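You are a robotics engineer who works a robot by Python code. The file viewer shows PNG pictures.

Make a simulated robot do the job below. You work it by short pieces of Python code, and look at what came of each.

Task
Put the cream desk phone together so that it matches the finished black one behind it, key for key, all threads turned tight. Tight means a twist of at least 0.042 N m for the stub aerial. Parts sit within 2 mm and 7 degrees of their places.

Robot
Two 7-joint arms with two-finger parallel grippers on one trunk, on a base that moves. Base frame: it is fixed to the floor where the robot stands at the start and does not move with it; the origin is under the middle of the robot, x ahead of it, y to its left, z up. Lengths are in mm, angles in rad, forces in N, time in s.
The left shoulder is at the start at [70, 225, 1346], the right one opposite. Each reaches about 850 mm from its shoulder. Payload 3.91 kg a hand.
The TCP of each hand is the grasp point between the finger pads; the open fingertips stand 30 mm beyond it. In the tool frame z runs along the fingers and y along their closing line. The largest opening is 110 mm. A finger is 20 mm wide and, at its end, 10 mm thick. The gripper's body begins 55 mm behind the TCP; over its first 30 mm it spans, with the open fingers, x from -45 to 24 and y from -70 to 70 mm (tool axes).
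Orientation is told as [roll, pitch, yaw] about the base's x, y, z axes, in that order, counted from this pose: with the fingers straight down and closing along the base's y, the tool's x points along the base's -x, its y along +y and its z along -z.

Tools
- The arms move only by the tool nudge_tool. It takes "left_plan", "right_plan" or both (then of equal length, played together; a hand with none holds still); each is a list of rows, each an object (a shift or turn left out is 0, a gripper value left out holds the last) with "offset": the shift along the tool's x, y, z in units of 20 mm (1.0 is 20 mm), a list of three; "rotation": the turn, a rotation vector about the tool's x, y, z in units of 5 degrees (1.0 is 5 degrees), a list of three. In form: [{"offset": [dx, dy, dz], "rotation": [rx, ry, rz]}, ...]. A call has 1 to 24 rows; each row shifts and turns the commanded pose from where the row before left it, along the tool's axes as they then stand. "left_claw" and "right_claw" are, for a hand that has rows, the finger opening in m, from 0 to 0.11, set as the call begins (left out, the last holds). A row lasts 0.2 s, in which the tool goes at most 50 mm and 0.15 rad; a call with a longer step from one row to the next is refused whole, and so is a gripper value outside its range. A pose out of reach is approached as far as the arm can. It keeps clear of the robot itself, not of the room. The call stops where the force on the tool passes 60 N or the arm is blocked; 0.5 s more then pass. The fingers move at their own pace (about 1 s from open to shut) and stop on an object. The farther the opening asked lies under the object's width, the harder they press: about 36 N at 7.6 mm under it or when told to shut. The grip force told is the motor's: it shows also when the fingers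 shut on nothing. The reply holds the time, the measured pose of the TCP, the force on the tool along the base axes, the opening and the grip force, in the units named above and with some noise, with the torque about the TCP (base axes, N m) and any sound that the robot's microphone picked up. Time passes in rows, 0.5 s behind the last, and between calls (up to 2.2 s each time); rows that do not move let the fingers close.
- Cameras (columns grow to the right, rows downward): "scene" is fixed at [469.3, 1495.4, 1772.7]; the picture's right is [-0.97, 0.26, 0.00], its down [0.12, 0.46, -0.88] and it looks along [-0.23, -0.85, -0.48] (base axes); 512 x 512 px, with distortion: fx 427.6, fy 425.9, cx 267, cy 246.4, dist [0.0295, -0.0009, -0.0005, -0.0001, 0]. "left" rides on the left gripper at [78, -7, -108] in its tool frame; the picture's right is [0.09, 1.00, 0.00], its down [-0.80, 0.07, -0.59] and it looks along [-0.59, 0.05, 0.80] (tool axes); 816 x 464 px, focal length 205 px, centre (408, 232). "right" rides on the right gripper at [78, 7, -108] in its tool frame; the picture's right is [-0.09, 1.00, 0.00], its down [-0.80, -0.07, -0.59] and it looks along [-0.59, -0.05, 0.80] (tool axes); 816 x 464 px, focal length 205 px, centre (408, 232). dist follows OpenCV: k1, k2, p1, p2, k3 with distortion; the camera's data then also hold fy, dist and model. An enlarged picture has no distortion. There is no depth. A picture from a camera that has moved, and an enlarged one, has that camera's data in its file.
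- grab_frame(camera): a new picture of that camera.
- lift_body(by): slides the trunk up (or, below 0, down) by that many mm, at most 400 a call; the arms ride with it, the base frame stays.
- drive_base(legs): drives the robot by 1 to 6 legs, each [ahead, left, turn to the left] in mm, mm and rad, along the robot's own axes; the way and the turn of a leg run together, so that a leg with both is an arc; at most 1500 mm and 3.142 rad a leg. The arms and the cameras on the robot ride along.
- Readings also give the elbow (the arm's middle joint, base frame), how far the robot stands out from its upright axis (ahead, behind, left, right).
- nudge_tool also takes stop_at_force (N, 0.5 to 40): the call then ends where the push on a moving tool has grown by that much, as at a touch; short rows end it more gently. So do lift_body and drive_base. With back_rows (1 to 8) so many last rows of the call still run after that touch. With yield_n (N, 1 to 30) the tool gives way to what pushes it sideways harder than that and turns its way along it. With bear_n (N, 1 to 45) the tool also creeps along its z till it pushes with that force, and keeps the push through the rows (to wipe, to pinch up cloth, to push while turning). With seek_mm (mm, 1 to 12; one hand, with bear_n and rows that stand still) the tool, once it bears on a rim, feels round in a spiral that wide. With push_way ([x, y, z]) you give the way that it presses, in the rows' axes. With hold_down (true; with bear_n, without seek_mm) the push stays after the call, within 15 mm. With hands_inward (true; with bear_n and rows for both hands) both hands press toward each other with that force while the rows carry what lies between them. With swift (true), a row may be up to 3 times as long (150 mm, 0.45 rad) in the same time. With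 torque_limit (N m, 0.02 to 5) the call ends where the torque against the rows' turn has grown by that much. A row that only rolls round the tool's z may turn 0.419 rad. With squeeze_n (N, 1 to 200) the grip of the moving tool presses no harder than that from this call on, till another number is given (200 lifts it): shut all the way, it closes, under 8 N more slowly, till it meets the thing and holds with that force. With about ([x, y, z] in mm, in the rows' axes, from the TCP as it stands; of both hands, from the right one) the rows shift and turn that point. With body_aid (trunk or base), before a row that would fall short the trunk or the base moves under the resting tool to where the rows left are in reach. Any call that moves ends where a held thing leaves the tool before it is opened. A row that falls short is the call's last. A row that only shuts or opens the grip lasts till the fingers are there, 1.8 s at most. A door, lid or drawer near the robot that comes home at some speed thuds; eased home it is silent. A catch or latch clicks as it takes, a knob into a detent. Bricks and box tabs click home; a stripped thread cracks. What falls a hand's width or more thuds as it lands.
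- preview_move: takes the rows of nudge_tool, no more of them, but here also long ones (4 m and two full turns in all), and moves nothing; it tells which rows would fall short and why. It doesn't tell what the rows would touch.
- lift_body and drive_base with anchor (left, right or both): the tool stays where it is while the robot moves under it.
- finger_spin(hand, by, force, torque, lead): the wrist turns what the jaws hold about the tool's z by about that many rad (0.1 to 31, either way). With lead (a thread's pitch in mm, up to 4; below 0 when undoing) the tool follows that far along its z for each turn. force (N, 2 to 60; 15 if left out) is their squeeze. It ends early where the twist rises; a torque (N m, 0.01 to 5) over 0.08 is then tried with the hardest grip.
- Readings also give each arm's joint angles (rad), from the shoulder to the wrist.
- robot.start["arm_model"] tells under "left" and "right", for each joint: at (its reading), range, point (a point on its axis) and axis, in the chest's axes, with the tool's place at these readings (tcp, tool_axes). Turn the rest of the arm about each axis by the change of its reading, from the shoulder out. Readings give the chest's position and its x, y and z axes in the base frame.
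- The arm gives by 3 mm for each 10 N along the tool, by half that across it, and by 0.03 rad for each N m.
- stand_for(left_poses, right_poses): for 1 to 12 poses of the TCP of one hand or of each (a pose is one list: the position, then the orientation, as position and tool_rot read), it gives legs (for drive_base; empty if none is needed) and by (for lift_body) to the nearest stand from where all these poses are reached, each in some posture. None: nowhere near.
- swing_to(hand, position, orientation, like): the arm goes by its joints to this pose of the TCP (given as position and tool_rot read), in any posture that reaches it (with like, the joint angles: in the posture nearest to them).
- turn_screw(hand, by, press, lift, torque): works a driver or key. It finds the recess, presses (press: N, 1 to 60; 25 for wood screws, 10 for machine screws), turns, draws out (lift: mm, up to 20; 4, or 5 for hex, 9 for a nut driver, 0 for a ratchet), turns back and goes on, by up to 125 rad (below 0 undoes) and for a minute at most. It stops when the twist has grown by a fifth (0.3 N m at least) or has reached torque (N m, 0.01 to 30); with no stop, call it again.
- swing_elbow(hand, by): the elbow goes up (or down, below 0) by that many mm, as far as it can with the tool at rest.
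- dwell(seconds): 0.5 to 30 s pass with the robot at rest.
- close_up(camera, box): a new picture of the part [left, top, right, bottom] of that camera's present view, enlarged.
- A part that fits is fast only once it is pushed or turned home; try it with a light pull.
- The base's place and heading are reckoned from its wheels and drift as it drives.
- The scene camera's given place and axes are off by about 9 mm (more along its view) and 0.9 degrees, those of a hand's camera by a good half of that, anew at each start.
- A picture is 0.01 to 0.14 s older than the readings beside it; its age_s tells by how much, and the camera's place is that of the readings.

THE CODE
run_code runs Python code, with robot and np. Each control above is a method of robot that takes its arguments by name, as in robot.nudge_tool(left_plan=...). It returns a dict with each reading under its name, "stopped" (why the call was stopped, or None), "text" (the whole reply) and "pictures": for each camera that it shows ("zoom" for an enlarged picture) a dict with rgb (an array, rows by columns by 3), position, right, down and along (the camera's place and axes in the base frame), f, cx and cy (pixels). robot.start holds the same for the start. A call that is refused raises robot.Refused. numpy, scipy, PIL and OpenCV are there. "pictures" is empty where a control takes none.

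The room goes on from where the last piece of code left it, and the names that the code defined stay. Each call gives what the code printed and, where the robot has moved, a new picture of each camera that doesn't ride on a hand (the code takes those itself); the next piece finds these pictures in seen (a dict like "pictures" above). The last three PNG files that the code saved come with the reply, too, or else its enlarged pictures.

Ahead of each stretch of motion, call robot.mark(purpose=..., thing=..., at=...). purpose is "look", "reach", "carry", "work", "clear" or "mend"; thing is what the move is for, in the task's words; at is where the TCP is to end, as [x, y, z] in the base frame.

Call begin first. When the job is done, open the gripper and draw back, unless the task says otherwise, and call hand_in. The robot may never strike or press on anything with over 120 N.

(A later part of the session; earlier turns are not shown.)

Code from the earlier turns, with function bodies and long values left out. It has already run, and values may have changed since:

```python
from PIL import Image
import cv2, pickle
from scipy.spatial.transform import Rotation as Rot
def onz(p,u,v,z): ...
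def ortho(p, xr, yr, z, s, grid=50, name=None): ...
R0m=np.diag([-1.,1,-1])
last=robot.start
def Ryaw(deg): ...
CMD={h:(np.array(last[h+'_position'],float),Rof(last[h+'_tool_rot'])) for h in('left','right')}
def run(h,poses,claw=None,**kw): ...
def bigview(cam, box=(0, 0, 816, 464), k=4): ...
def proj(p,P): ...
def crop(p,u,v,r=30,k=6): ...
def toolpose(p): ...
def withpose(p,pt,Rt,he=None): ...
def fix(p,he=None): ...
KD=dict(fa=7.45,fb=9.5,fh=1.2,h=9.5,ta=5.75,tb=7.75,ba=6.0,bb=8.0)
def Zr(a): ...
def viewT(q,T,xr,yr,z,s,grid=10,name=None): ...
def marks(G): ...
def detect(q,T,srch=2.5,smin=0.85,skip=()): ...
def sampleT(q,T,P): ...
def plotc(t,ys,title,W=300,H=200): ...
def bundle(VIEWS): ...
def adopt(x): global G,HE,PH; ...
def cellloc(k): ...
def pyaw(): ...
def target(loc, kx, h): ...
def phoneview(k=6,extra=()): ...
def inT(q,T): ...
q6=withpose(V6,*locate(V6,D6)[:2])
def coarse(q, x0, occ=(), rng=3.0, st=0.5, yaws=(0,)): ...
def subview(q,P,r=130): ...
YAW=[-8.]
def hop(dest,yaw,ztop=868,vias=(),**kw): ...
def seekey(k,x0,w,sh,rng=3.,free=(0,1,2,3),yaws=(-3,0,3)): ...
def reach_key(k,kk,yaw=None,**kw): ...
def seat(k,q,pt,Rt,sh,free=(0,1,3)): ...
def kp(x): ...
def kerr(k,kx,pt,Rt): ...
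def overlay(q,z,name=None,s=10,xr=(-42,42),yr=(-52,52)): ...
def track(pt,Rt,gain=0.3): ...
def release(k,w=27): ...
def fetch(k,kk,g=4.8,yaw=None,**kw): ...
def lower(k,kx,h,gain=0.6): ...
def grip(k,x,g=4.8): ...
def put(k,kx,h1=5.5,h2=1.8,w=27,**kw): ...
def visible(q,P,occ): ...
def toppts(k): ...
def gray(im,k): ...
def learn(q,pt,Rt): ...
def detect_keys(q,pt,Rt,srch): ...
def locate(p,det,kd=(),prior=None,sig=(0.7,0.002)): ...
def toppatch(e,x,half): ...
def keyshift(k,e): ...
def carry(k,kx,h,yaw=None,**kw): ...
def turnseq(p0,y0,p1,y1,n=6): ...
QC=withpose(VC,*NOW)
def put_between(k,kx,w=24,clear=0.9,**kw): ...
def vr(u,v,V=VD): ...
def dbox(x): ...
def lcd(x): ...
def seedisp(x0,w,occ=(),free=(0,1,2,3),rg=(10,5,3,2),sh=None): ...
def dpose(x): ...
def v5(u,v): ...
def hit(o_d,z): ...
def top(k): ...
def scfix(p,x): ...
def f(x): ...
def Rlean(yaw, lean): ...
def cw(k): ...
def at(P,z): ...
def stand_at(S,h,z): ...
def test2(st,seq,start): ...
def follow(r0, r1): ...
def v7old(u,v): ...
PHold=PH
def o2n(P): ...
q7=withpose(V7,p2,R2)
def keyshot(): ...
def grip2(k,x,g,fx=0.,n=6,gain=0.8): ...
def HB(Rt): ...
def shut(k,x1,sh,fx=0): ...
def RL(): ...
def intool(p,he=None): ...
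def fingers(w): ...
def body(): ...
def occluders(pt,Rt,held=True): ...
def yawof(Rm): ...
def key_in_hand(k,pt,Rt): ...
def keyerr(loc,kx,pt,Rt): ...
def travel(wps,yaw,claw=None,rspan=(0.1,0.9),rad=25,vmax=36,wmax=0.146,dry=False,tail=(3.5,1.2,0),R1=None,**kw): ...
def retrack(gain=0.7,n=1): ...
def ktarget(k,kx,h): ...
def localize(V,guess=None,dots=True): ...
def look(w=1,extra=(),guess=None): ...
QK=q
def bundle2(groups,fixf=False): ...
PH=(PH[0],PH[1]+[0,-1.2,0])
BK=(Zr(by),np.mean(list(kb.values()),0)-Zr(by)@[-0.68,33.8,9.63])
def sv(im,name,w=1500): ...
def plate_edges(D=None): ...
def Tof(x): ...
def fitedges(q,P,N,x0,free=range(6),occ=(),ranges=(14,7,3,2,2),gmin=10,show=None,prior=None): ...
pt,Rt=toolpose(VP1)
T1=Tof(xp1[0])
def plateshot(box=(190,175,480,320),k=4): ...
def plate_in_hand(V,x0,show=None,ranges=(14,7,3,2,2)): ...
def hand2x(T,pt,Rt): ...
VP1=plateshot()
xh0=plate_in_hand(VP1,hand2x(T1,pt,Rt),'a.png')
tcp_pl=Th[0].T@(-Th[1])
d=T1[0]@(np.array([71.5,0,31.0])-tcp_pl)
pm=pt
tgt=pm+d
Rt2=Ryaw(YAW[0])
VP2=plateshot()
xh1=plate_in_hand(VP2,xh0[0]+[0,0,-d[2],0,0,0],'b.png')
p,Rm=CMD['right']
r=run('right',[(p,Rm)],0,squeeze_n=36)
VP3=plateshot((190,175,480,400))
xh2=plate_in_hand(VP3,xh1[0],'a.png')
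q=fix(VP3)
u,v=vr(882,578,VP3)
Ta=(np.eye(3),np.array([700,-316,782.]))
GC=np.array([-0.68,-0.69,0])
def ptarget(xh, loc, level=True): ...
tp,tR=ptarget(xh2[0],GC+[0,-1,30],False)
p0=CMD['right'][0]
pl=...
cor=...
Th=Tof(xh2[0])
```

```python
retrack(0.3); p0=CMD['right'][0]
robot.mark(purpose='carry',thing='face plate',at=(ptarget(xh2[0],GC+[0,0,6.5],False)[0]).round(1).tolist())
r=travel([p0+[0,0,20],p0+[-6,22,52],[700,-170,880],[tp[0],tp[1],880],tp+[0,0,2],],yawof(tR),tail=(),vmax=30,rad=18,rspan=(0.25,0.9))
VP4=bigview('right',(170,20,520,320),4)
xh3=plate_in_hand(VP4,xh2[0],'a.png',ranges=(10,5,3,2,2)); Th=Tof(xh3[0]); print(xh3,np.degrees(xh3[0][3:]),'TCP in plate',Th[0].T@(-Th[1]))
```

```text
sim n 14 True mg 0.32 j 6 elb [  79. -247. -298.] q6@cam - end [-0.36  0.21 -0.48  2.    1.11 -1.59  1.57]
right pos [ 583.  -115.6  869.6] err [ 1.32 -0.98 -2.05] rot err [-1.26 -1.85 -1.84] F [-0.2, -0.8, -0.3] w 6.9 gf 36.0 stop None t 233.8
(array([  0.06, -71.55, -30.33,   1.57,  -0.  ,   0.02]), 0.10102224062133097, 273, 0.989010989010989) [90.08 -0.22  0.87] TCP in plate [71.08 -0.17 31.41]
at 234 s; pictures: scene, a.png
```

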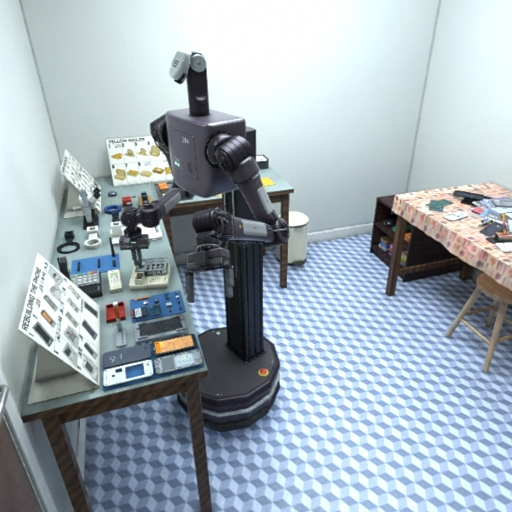

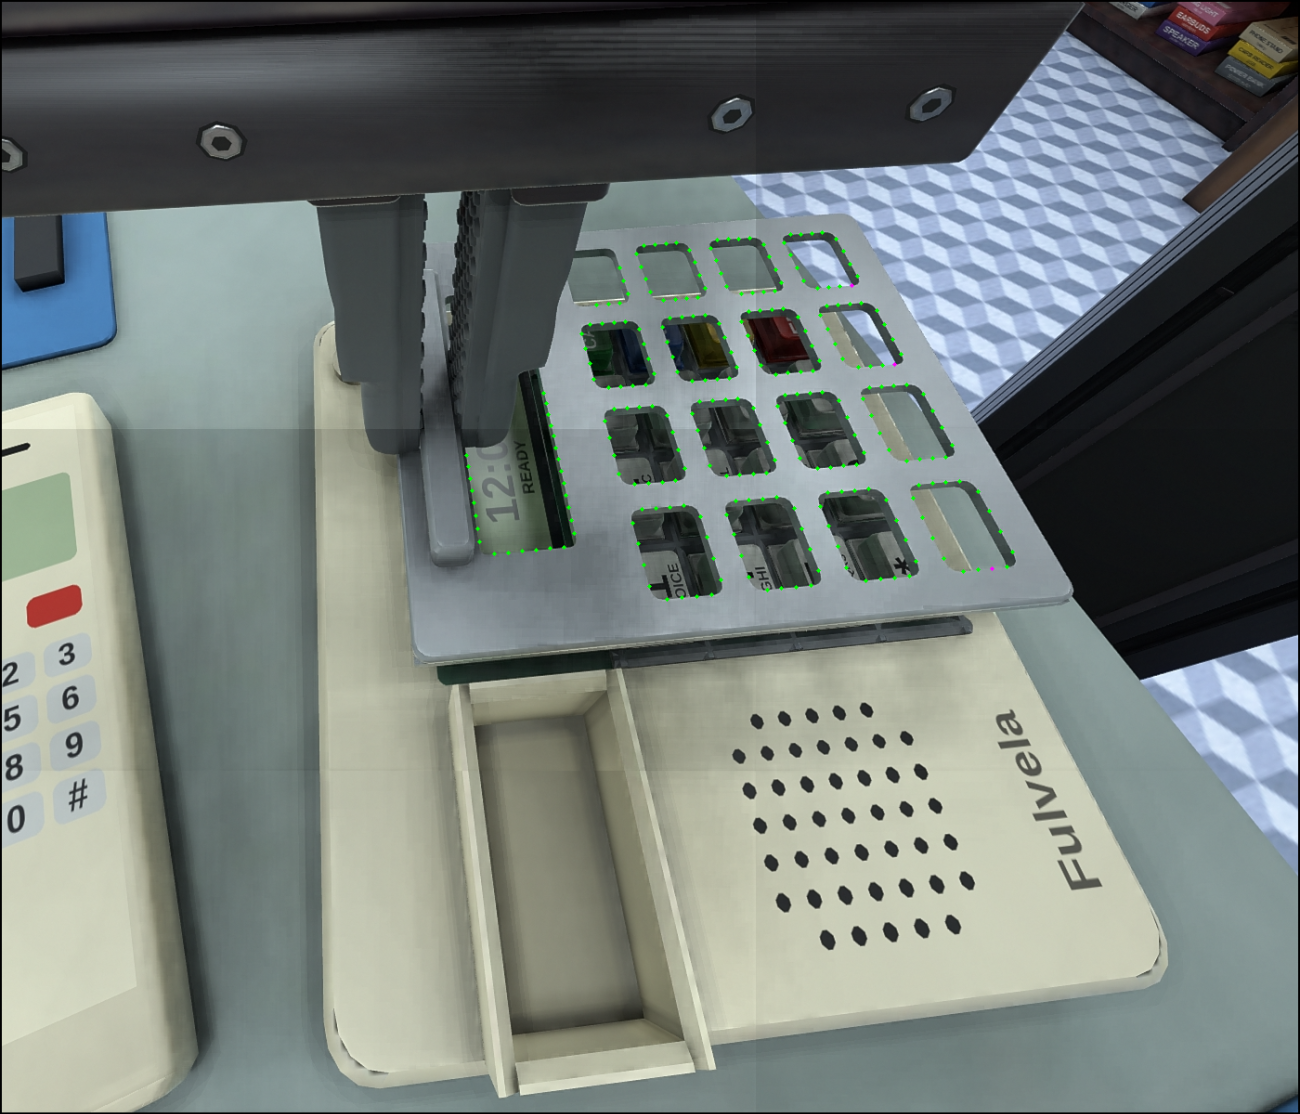

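```python
SKIPD=[('d',r_,c_) for r_ in range(4) for c_ in range(4)]
def loc_spk(V,guess=None):
    pt,Rt=guess or toolpose(V)
    det=detect(withpose(V,pt,Rt),PH,skip=SKIPD,srch=2.3); pt,Rt,info=locate(V,det,[],sig=(2,0.003))
    det=[d for d in detect(withpose(V,pt,Rt),PH,srch=1.0,skip=SKIPD) if np.abs(d[3]).max()<0.6]
    pt,Rt,info=locate(V,det,[],sig=(2,0.003)); return pt,Rt,info
def plate_on_phone(xh,pt,Rt):
    Th=Tof(xh); Hh=HB(Rt); Rw=PH[0].T@Hh@Th[0]; e=Rot.from_matrix(Rw).as_euler('xyz')
    return PH[0].T@(pt+Hh@Th[1]-PH[1])-GC,np.degrees(e)
pt,Rt,info=loc_spk(VP4); print(pt,yawof(Rt),info,toolpose(VP4)[0]); print(plate_on_phone(xh3[0],pt,Rt))
Q4=withpose(VP4,pt,Rt); P4=(pt,Rt)
VW4=bigview('right',(170,0,816,300),4); QW4=withpose(VW4,pt,Rt); sv(VW4['rgb'][::-1,::-1],'a.png',1700)
viewT(Q4,PH,(-55,105),(35,110),0,8,10,'b.png')
```

```text
[ 583.77 -114.73  870.46] -97.80499972736938 {'n': (45, 0), 'rms': 1.0, 'd': [0.0, 0.7, -1.4], 'sd': [0.14, 0.14, 0.3]} [ 583.74 -115.45  871.86]
(array([ 1.98, -0.65, 30.78]), array([-0.4 ,  1.1 , -0.24]))
at 234 s; pictures: a.png, b.png
```

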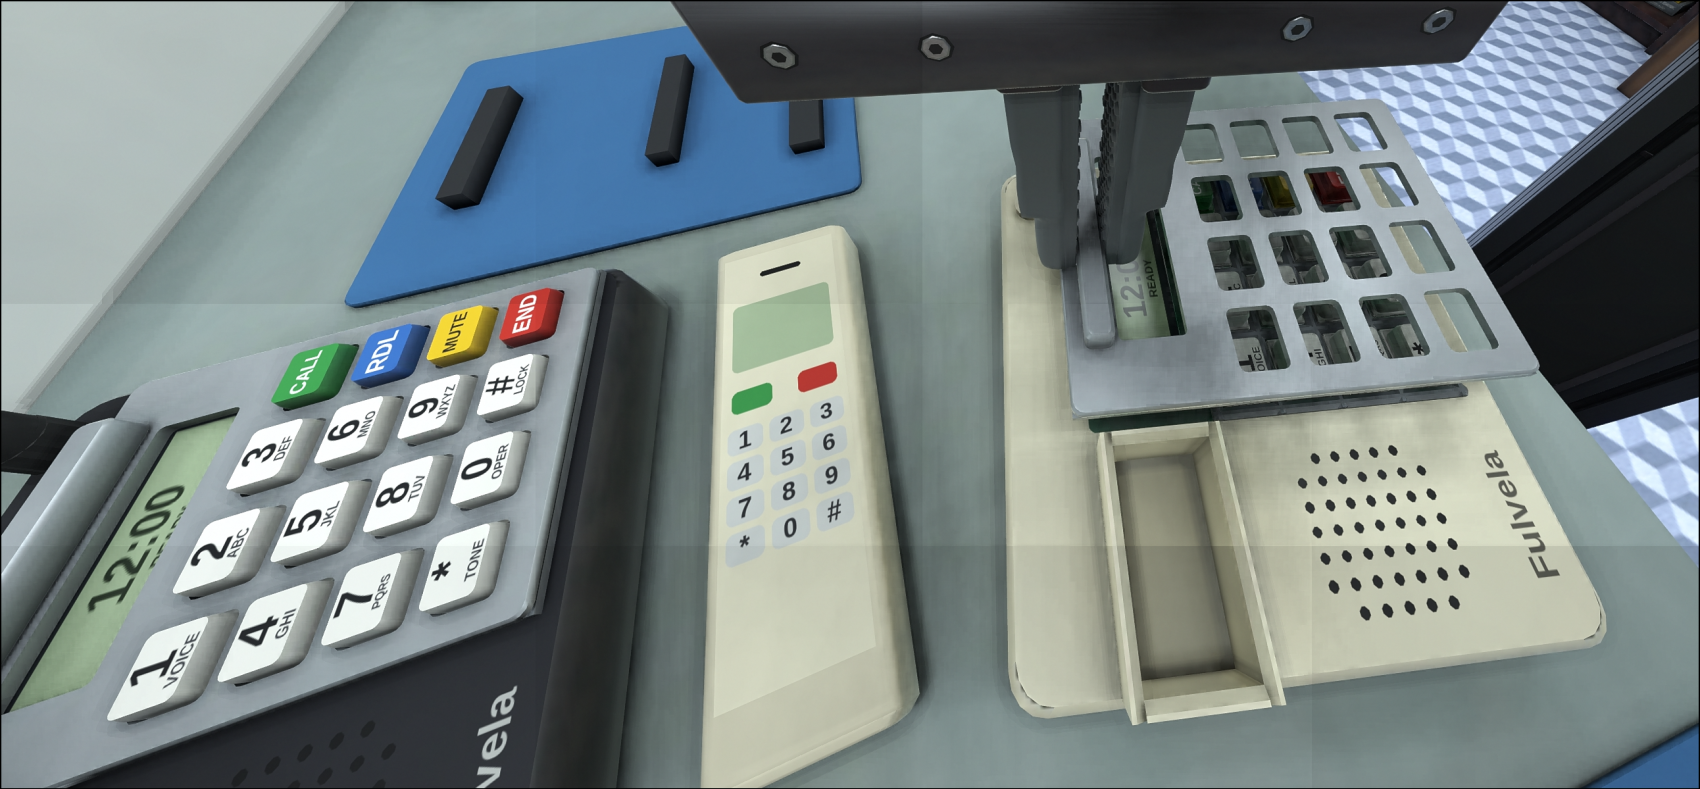

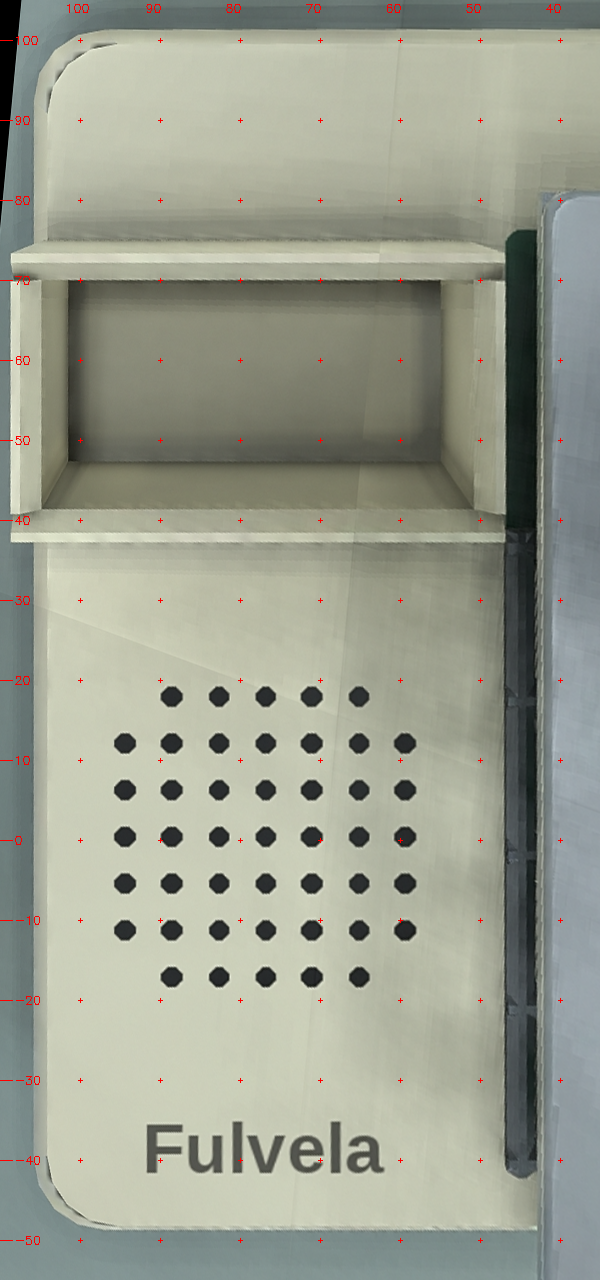

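```python
def goplate(xh,loc,pt,Rt,fr=(0.4,0.8,1,1),gain=0.6,**kw):
    # correct by the visual estimate: command = target + (commanded - seen)*gain
    tp,tR=ptarget(xh,loc,True); p,Rm=CMD['right']
    off=(p-pt)*gain; tgt=tp+off
    rv=Rot.from_matrix(tR@Rm.T).as_rotvec()
    pl=[(p+(tgt-p)*np.array([min(1,f*1.6),min(1,f*1.6),f]),Rot.from_rotvec(rv*min(1,f*1.6)).as_matrix()@Rm) for f in fr]
    return run('right',pl,**kw)
print(CMD['right'][0]-pt)
r=goplate(xh3[0],GC+[0,0,15.0],pt,Rt,fr=(0.3,0.65,0.9,1,1),gain=0.3)
def plook(xh,name='a.png'):
    V=bigview('right',(190,70,470,300),5)
    pt,Rt,info=loc_spk(V); xr=plate_in_hand(V,xh,None,ranges=(3,2,2))
    d,e=plate_on_phone(xr[0],pt,Rt); print('  plate',d,e,'| in hand',xr[0][:3],np.degrees(xr[0][3:]),xr[1:],info,'CMD-seen',CMD['right'][0]-pt)
    q=withpose(V,pt,Rt)
    if name: sv(V['rgb'][::-1,::-1],name,1400)
    return q,pt,Rt,xr[0],d,e
q,pt,Rt,xh4,d,e=plook(xh3[0])
```

```text
[-2.09  0.11  1.19]
right pos [ 580.7 -113.1  855.9] err [ 0.    0.53 -0.51] rot err [-2.13 -1.54 -3.2 ] F [-0.6, 0.3, -0.4] w 6.9 gf 36.1 stop None t 235.2
  plate [-0.25  0.93 14.48] [-0.26  0.02 -0.21] | in hand [  0.03 -71.56 -30.45] [90.07 -0.25  0.84] (0.12716880221436824, 265, 0.9773584905660377) {'n': (40, 0), 'rms': 1.1, 'd': [-0.7, 2.2, 0.6], 'sd': [0.12, 0.12, 0.34]} CMD-seen [-0.52 -0.77  0.82]
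at 235 s; pictures: scene, a.png
```

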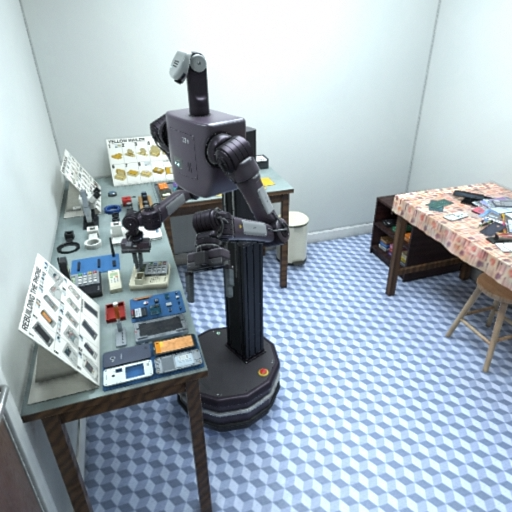

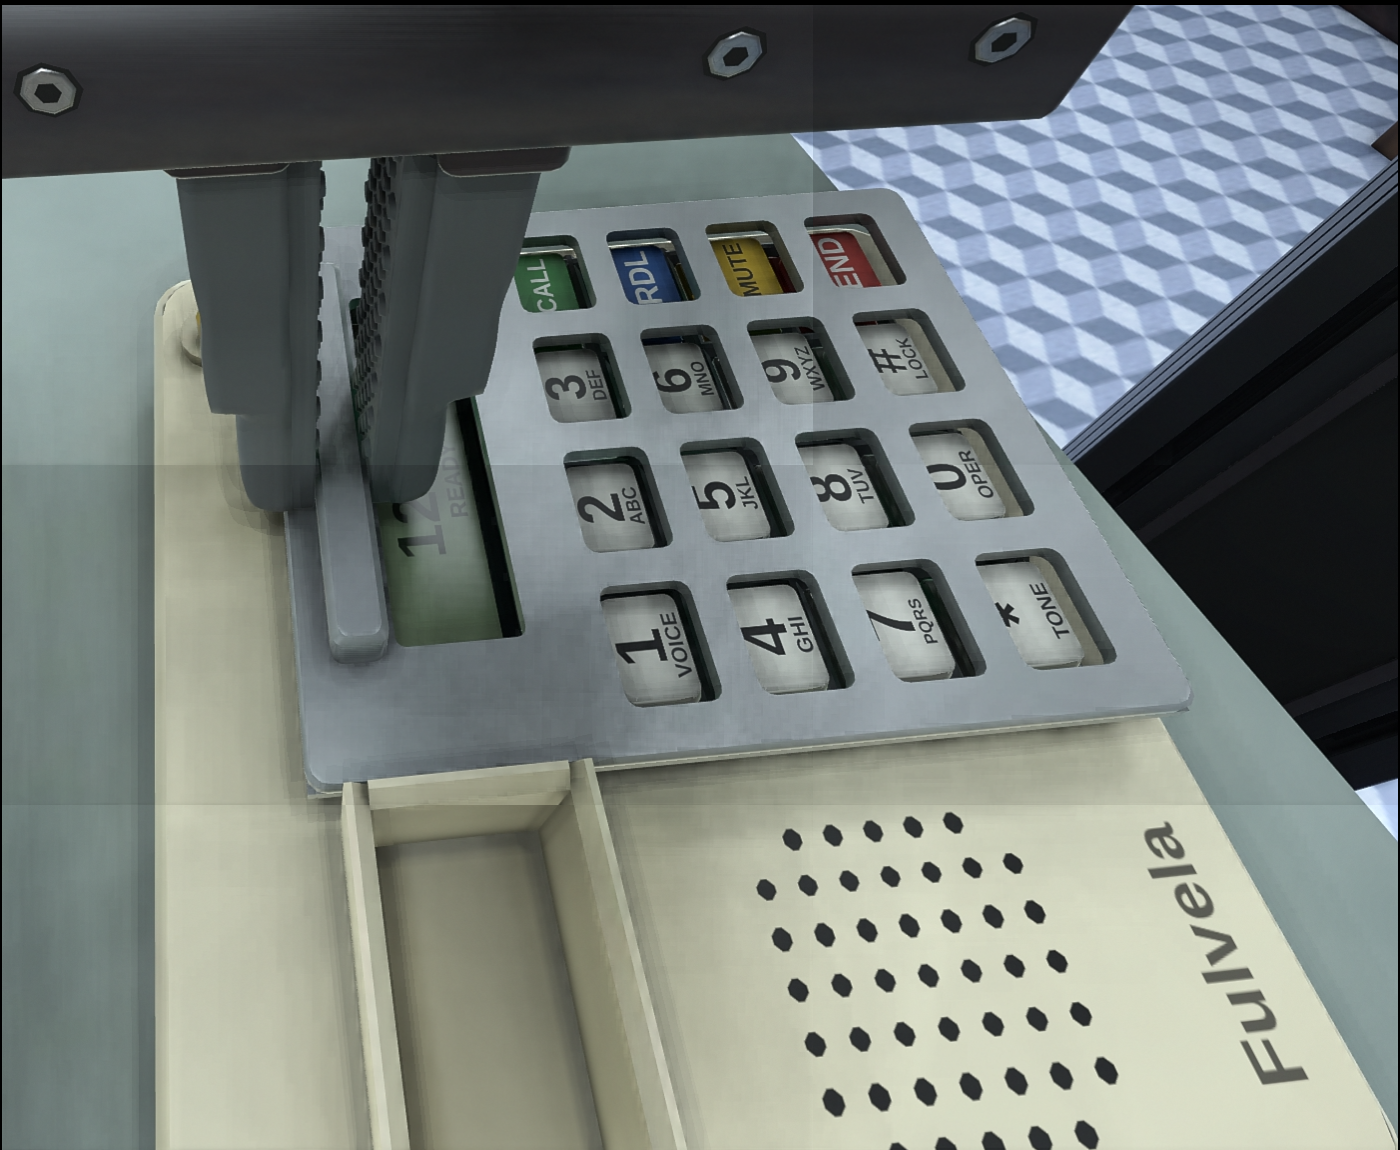

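```python
print(KD)
overlay(q,KD['h'],'a.png',12)
# and the keys as they really lie, from the last picture before the plate came
im=overlay(QK,KD['h'],'b.png',12)
```

```text
{'fa': 7.48, 'fb': 9.48, 'fh': 1.2, 'h': 9.63, 'ta': 5.77, 'tb': 7.78, 'ba': 6.02, 'bb': 8.03}
at 235 s; pictures: a.png, b.png
```

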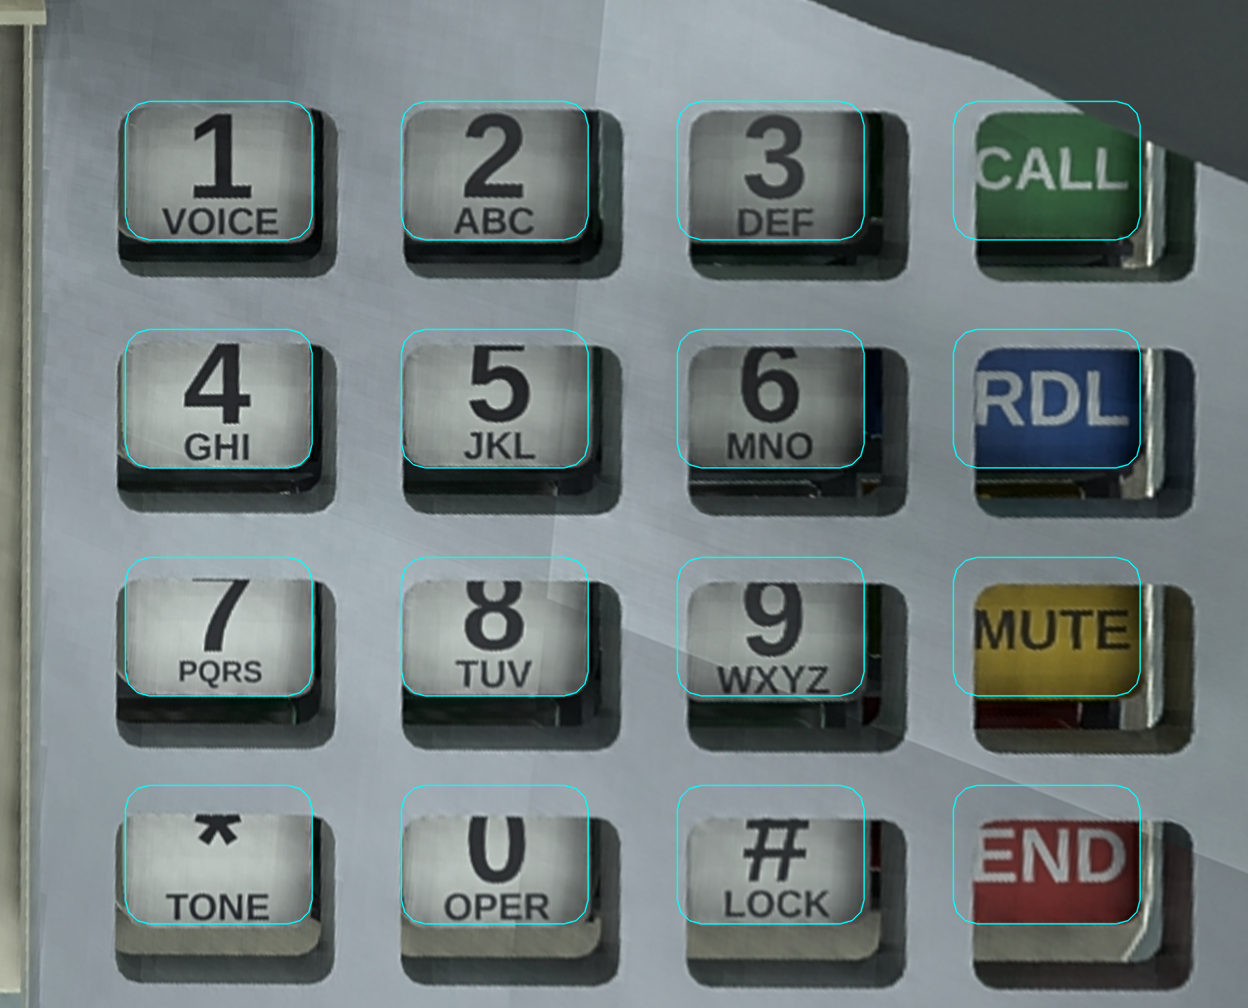

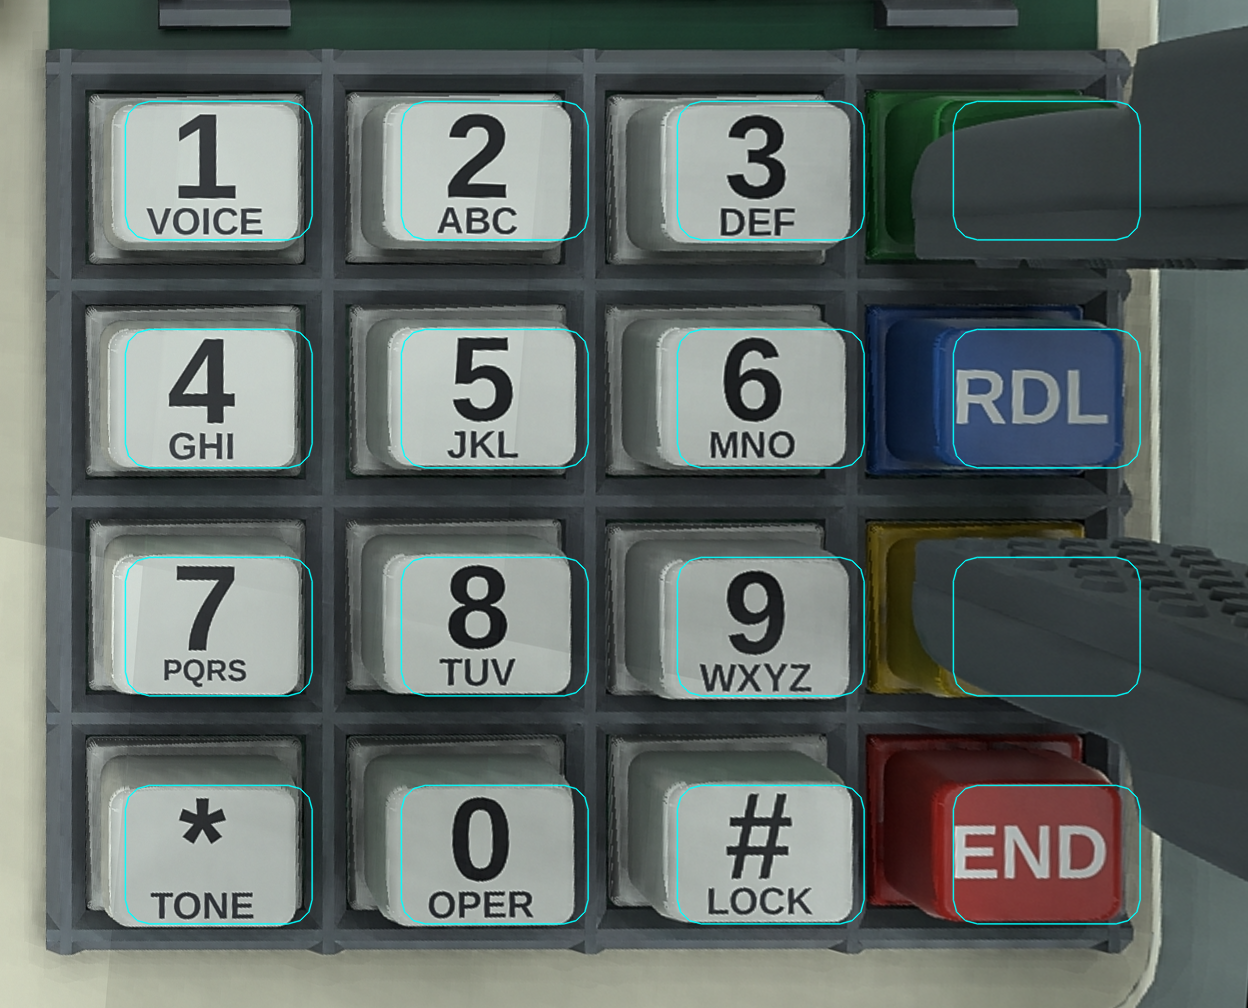

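```python
p,Rm=CMD['right']
lat=PH[0]@np.array([0.25,-1.05,0]); Rn=Rot.from_rotvec(PH[0]@np.radians([0.2,0,0.15])).as_matrix()@Rm
pl=[(p+lat*f+[0,0,-z],Rn) for f,z in((1.0,0.5),(1,1.2),(1,2.4),(1,3.6),(1,3.6))]
r=run('right',pl,stop_at_force=4)
q,pt,Rt,xh5,d,e=plook(xh4)
```

```text
right pos [ 581.2 -115.2  851.5] err [ 0.39 -0.49 -1.31] rot err [ 0.11 -3.85  2.16] F [-0.5, -0.4, -0.1] w 6.9 gf 36.5 stop None t 236.4
  plate [ 0.18 -0.33 11.02] [ 0.09 -0.18  0.3 ] | in hand [  0.   -71.56 -30.54] [90.05 -0.25  0.76] (0.11973940474197561, 269, 0.9591078066914498) {'n': (37, 0), 'rms': 1.1, 'd': [-0.3, 0.7, -1.1], 'sd': [0.1, 0.11, 0.31]} CMD-seen [-0.66 -0.98  0.44]
at 236 s; pictures: scene, a.png
```

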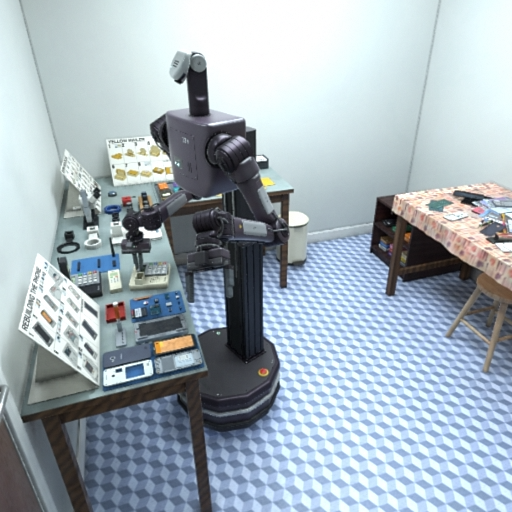

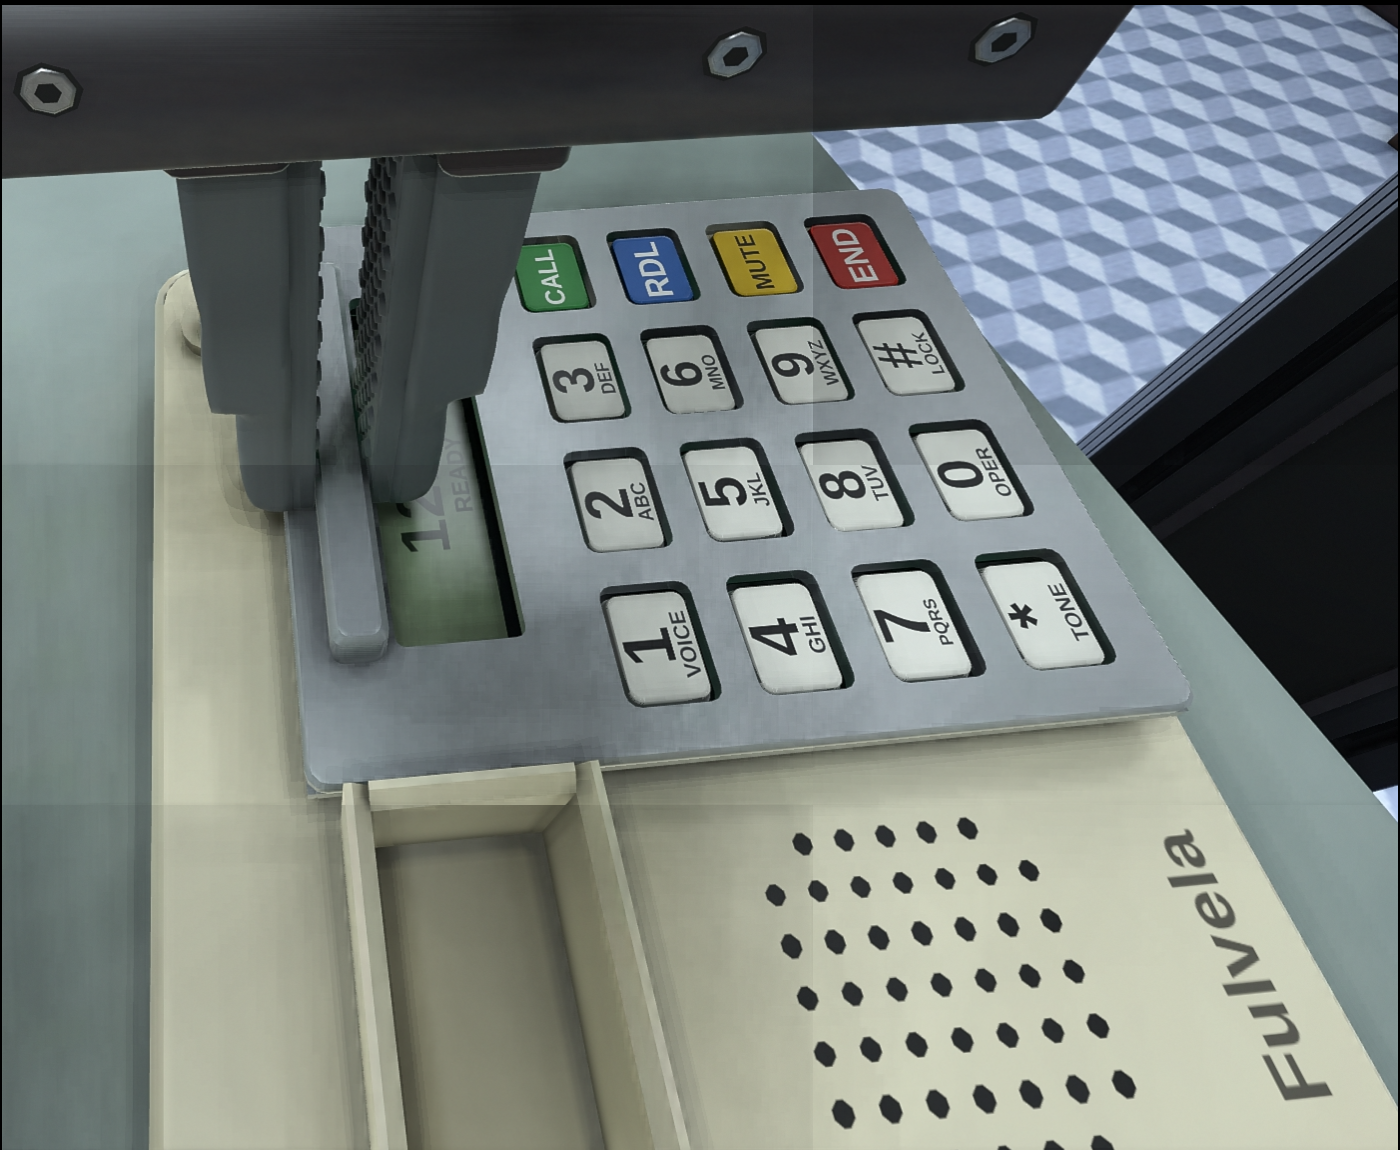

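```python
p,Rm=CMD['right']
pl=[(p+[0,0,-z],Rm) for z in (1.5,3,4.2,5.2,6.2,7.2,8.2,9.2)]
r=run('right',pl,stop_at_force=5)
print({k:v for k,v in r.items() if k.startswith('right') and 'joint' not in k or 'sound' in k or 'hear' in k}); print([l for l in r['text'].split('\n') if not l.startswith(('left','right','chest'))])
q,pt,Rt,xh6,d,e=plook(xh5)
```

```text
right pos [ 580.1 -114.5  847.2] err [-0.71  0.21  3.59] rot err [-4.81  4.85  2.2 ] F [-0.5, -0.2, 1.0] w 6.9 gf 36.0 stop stopped in row 7 (right hand): the force on the tool changed by as much as was asked; the commanded pose now lies on the row's line, as far along as the tool got t 238.4
{'right_position': [580.1, -114.5, 847.2], 'right_tool_rot': [0.011, 0.002, -1.698], 'right_force': [-0.5, -0.2, 1.0], 'right_torque': [0.0, 0.0, -0.02], 'right_width': 6.9, 'right_finger_force': 36.0, 'right_elbow': [314.0, -310.6, 1079.0], 'heard': 'snap'}
['t: 238.4', 'trunk travel left (down, up): [-855.0, 85.0]', 'robot x, y, heading: [240.6, -82.6, 0.454]', 'stands out: [434.0, 265.0, 581.0, 297.0]', 'heard: snap', 'stops so far: 1', "stopped in row 7 (right hand): the force on the tool changed by as much as was asked; the commanded pose now lies on the row's line, as far along as the tool got"]
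  plate [ 0.09 -0.16  5.7 ] [-0.28  0.04  0.35] | in hand [  0.02 -71.61 -30.74] [90.03 -0.38  0.77] (0.18682871752207608, 214, 0.9018691588785047) {'n': (37, 0), 'rms': 1.2, 'd': [-1.1, 1.5, 0.2], 'sd': [0.09, 0.09, 0.29]} CMD-seen [-1.49 -1.17  0.21]
at 238 s; pictures: scene, a.png
```

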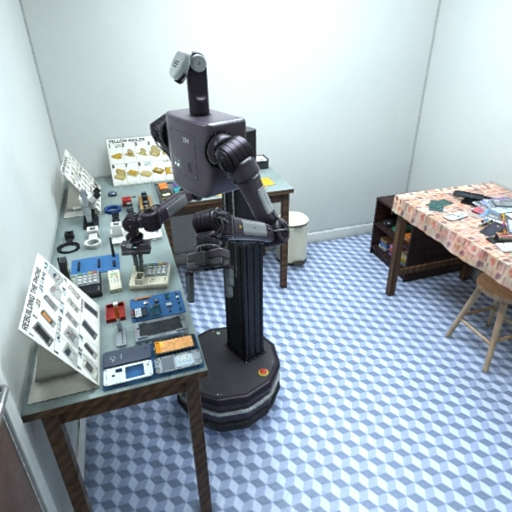

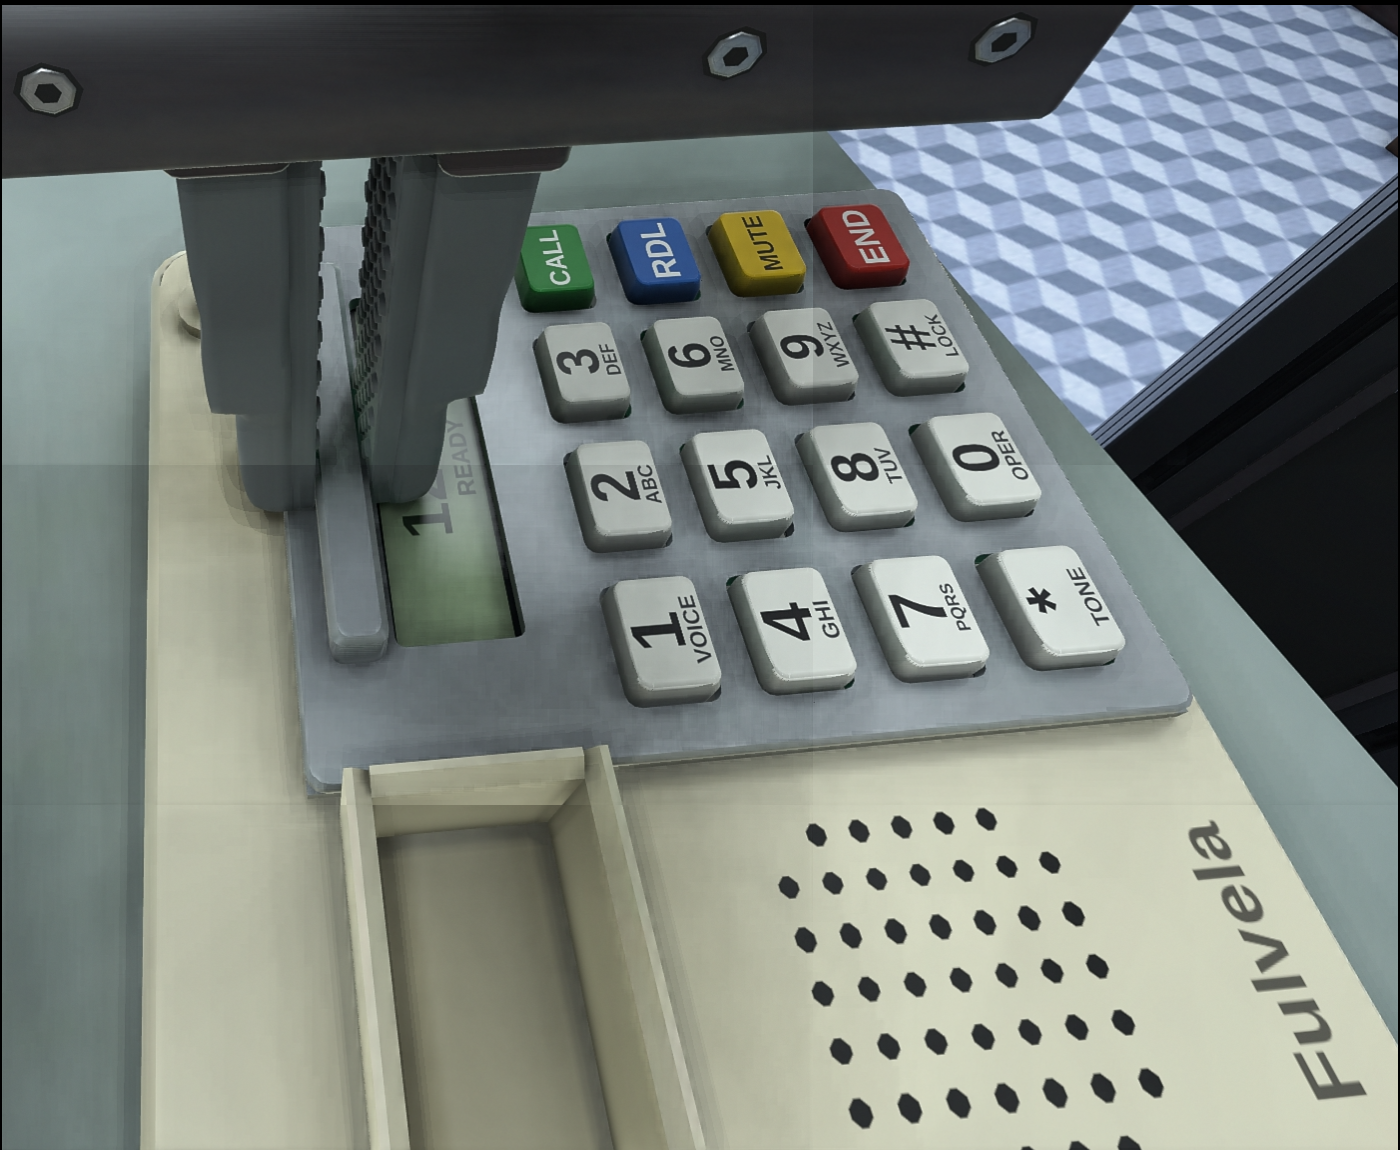

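```python
QP6=q; P6=(pt,Rt)
VW6=bigview('right',(470,0,816,280),5); QW6=withpose(VW6,pt,Rt); sv(VW6['rgb'][::-1,::-1],'a.png',1400)
print(BK[1],np.degrees(np.arctan2(BK[0][1,0],BK[0][0,0])))
def keytop_edges():
    P=[];N=[];a,b,r=KD['ta'],KD['tb'],2.6
    for r_ in range(4):
        for c_ in range(4):
            cx,cy=(1.5-r_)*19,(1.5-c_)*23
            for t in np.linspace(-1,1,3): P.append([cx+t*(a-r),cy-b,0]);N.append([0,-1,0])
            for t in np.linspace(-1,1,4): P.append([cx+a,cy+t*(b-r),0]);N.append([1,0,0])
    return np.array(P,float),np.array(N,float)
BKx=np.r_[BK[1][:2],819,np.radians(6.5),0,0]
viewT(QW6,Tof(BKx),(-60,100),(-70,70),0,7,10,'b.png')
```

```text
[785.7  -99.46 809.67] 6.4794107043917775
at 238 s; pictures: a.png, b.png
```

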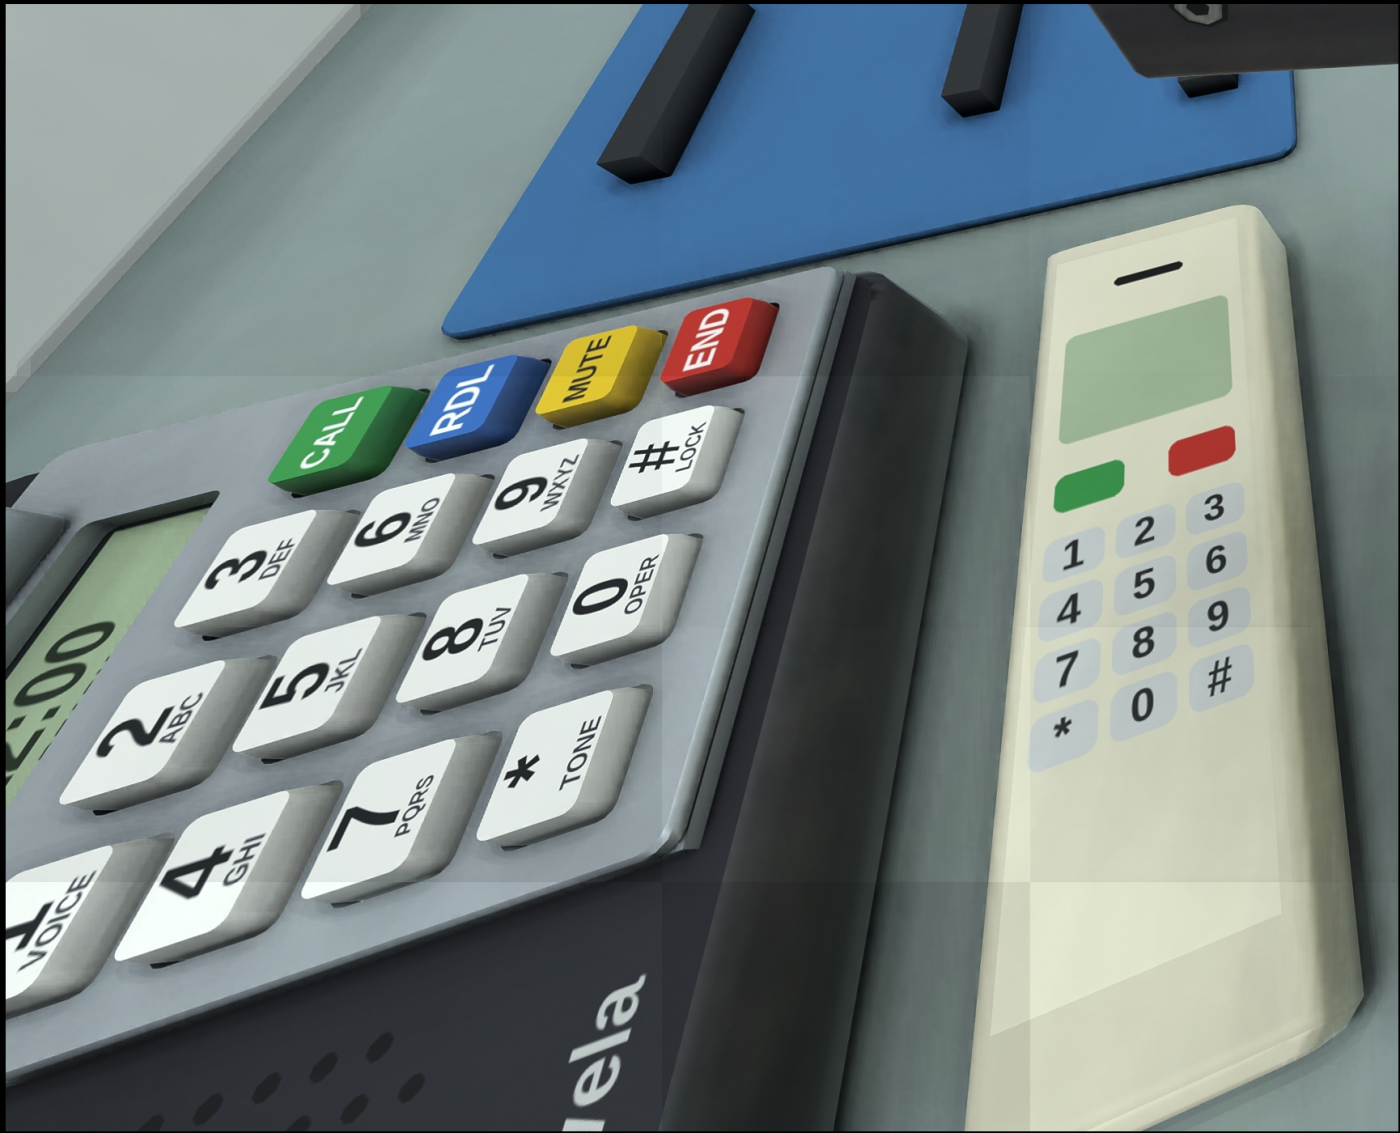

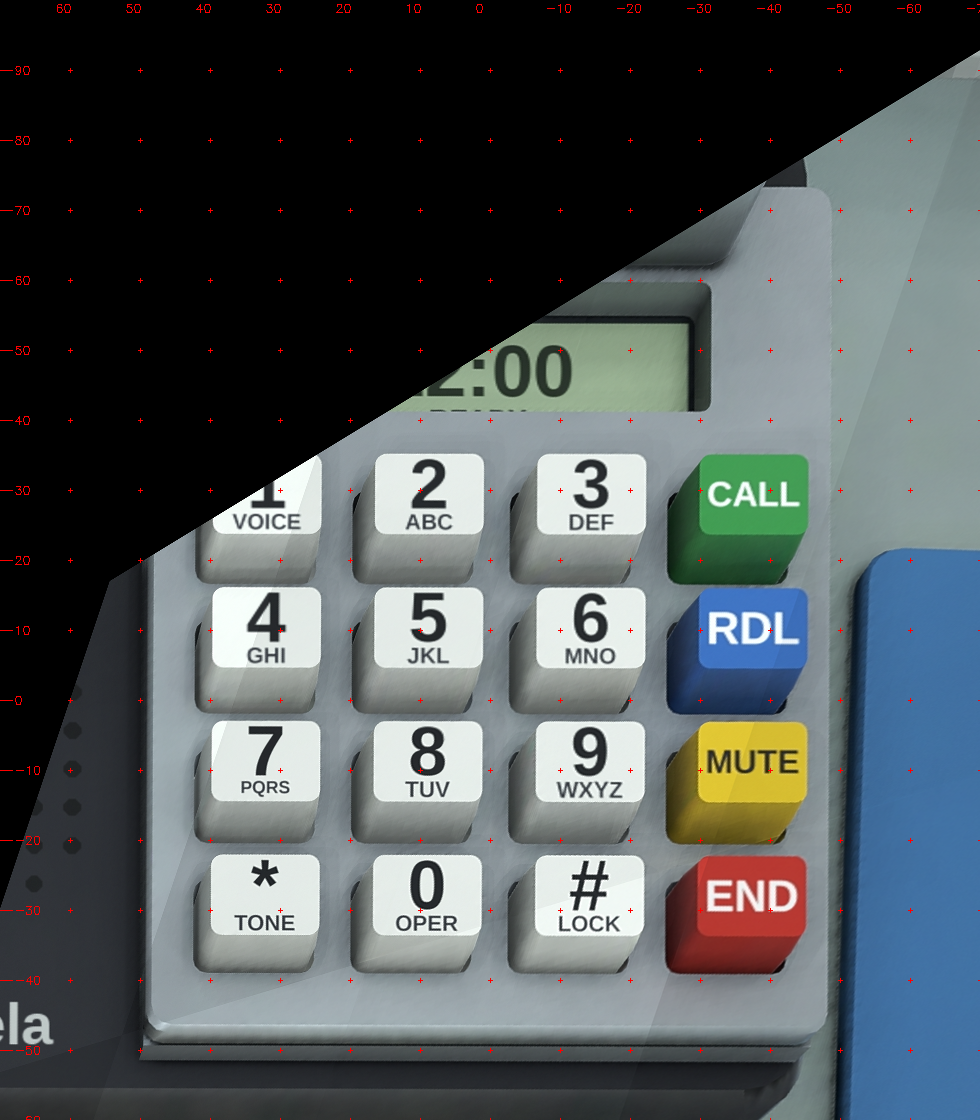

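```python
views={'QC':inT(QC,PHold),'q7':inT(q7,PH),'QP6':inT(QP6,PH),'q6':inT(q6,PHold)}
try:
    pt_,Rt_,inf_,_,_=localize(QK,toolpose(QK)) ; print(inf_)
except Exception as e: print('QK',e)
ims=[]
for n,v in views.items():
    print(n,v['position'].round(1),v['rgb'].shape)
    u,w=proj(v,[89.7,-35.5,5]); 
    o=crop(v,int(u),int(w),70,3); cv2.putText(o,n,(200,410),0,0.6,(255,0,0),2); ims.append(o)
Image.fromarray(np.vstack([np.hstack(ims[:2]),np.hstack(ims[2:])])).save('a.png')
ims=[np.hstack([ortho(v,(75,105),(-50,-20),z,13,5) for z in (0,3,10)]) for n,v in views.items() if n!='QP6']
Image.fromarray(np.vstack(ims)).save('b.png')
```

```text
{'n': (24, 12), 'rms': 1.9, 'd': [-4.7, -4.8, -4.4], 'sd': [0.08, 0.07, 0.17]}
QC [ 92.5  21.1 148.7] (1350, 2100, 3)
q7 [176.9  38.4 190.5] (1500, 4080, 3)
QP6 [ 80.5  81.6 149.8] (1150, 1400, 3)
q6 [-108.1  -20.1  195.7] (1200, 3264, 3)
at 238 s; pictures: a.png, b.png
```

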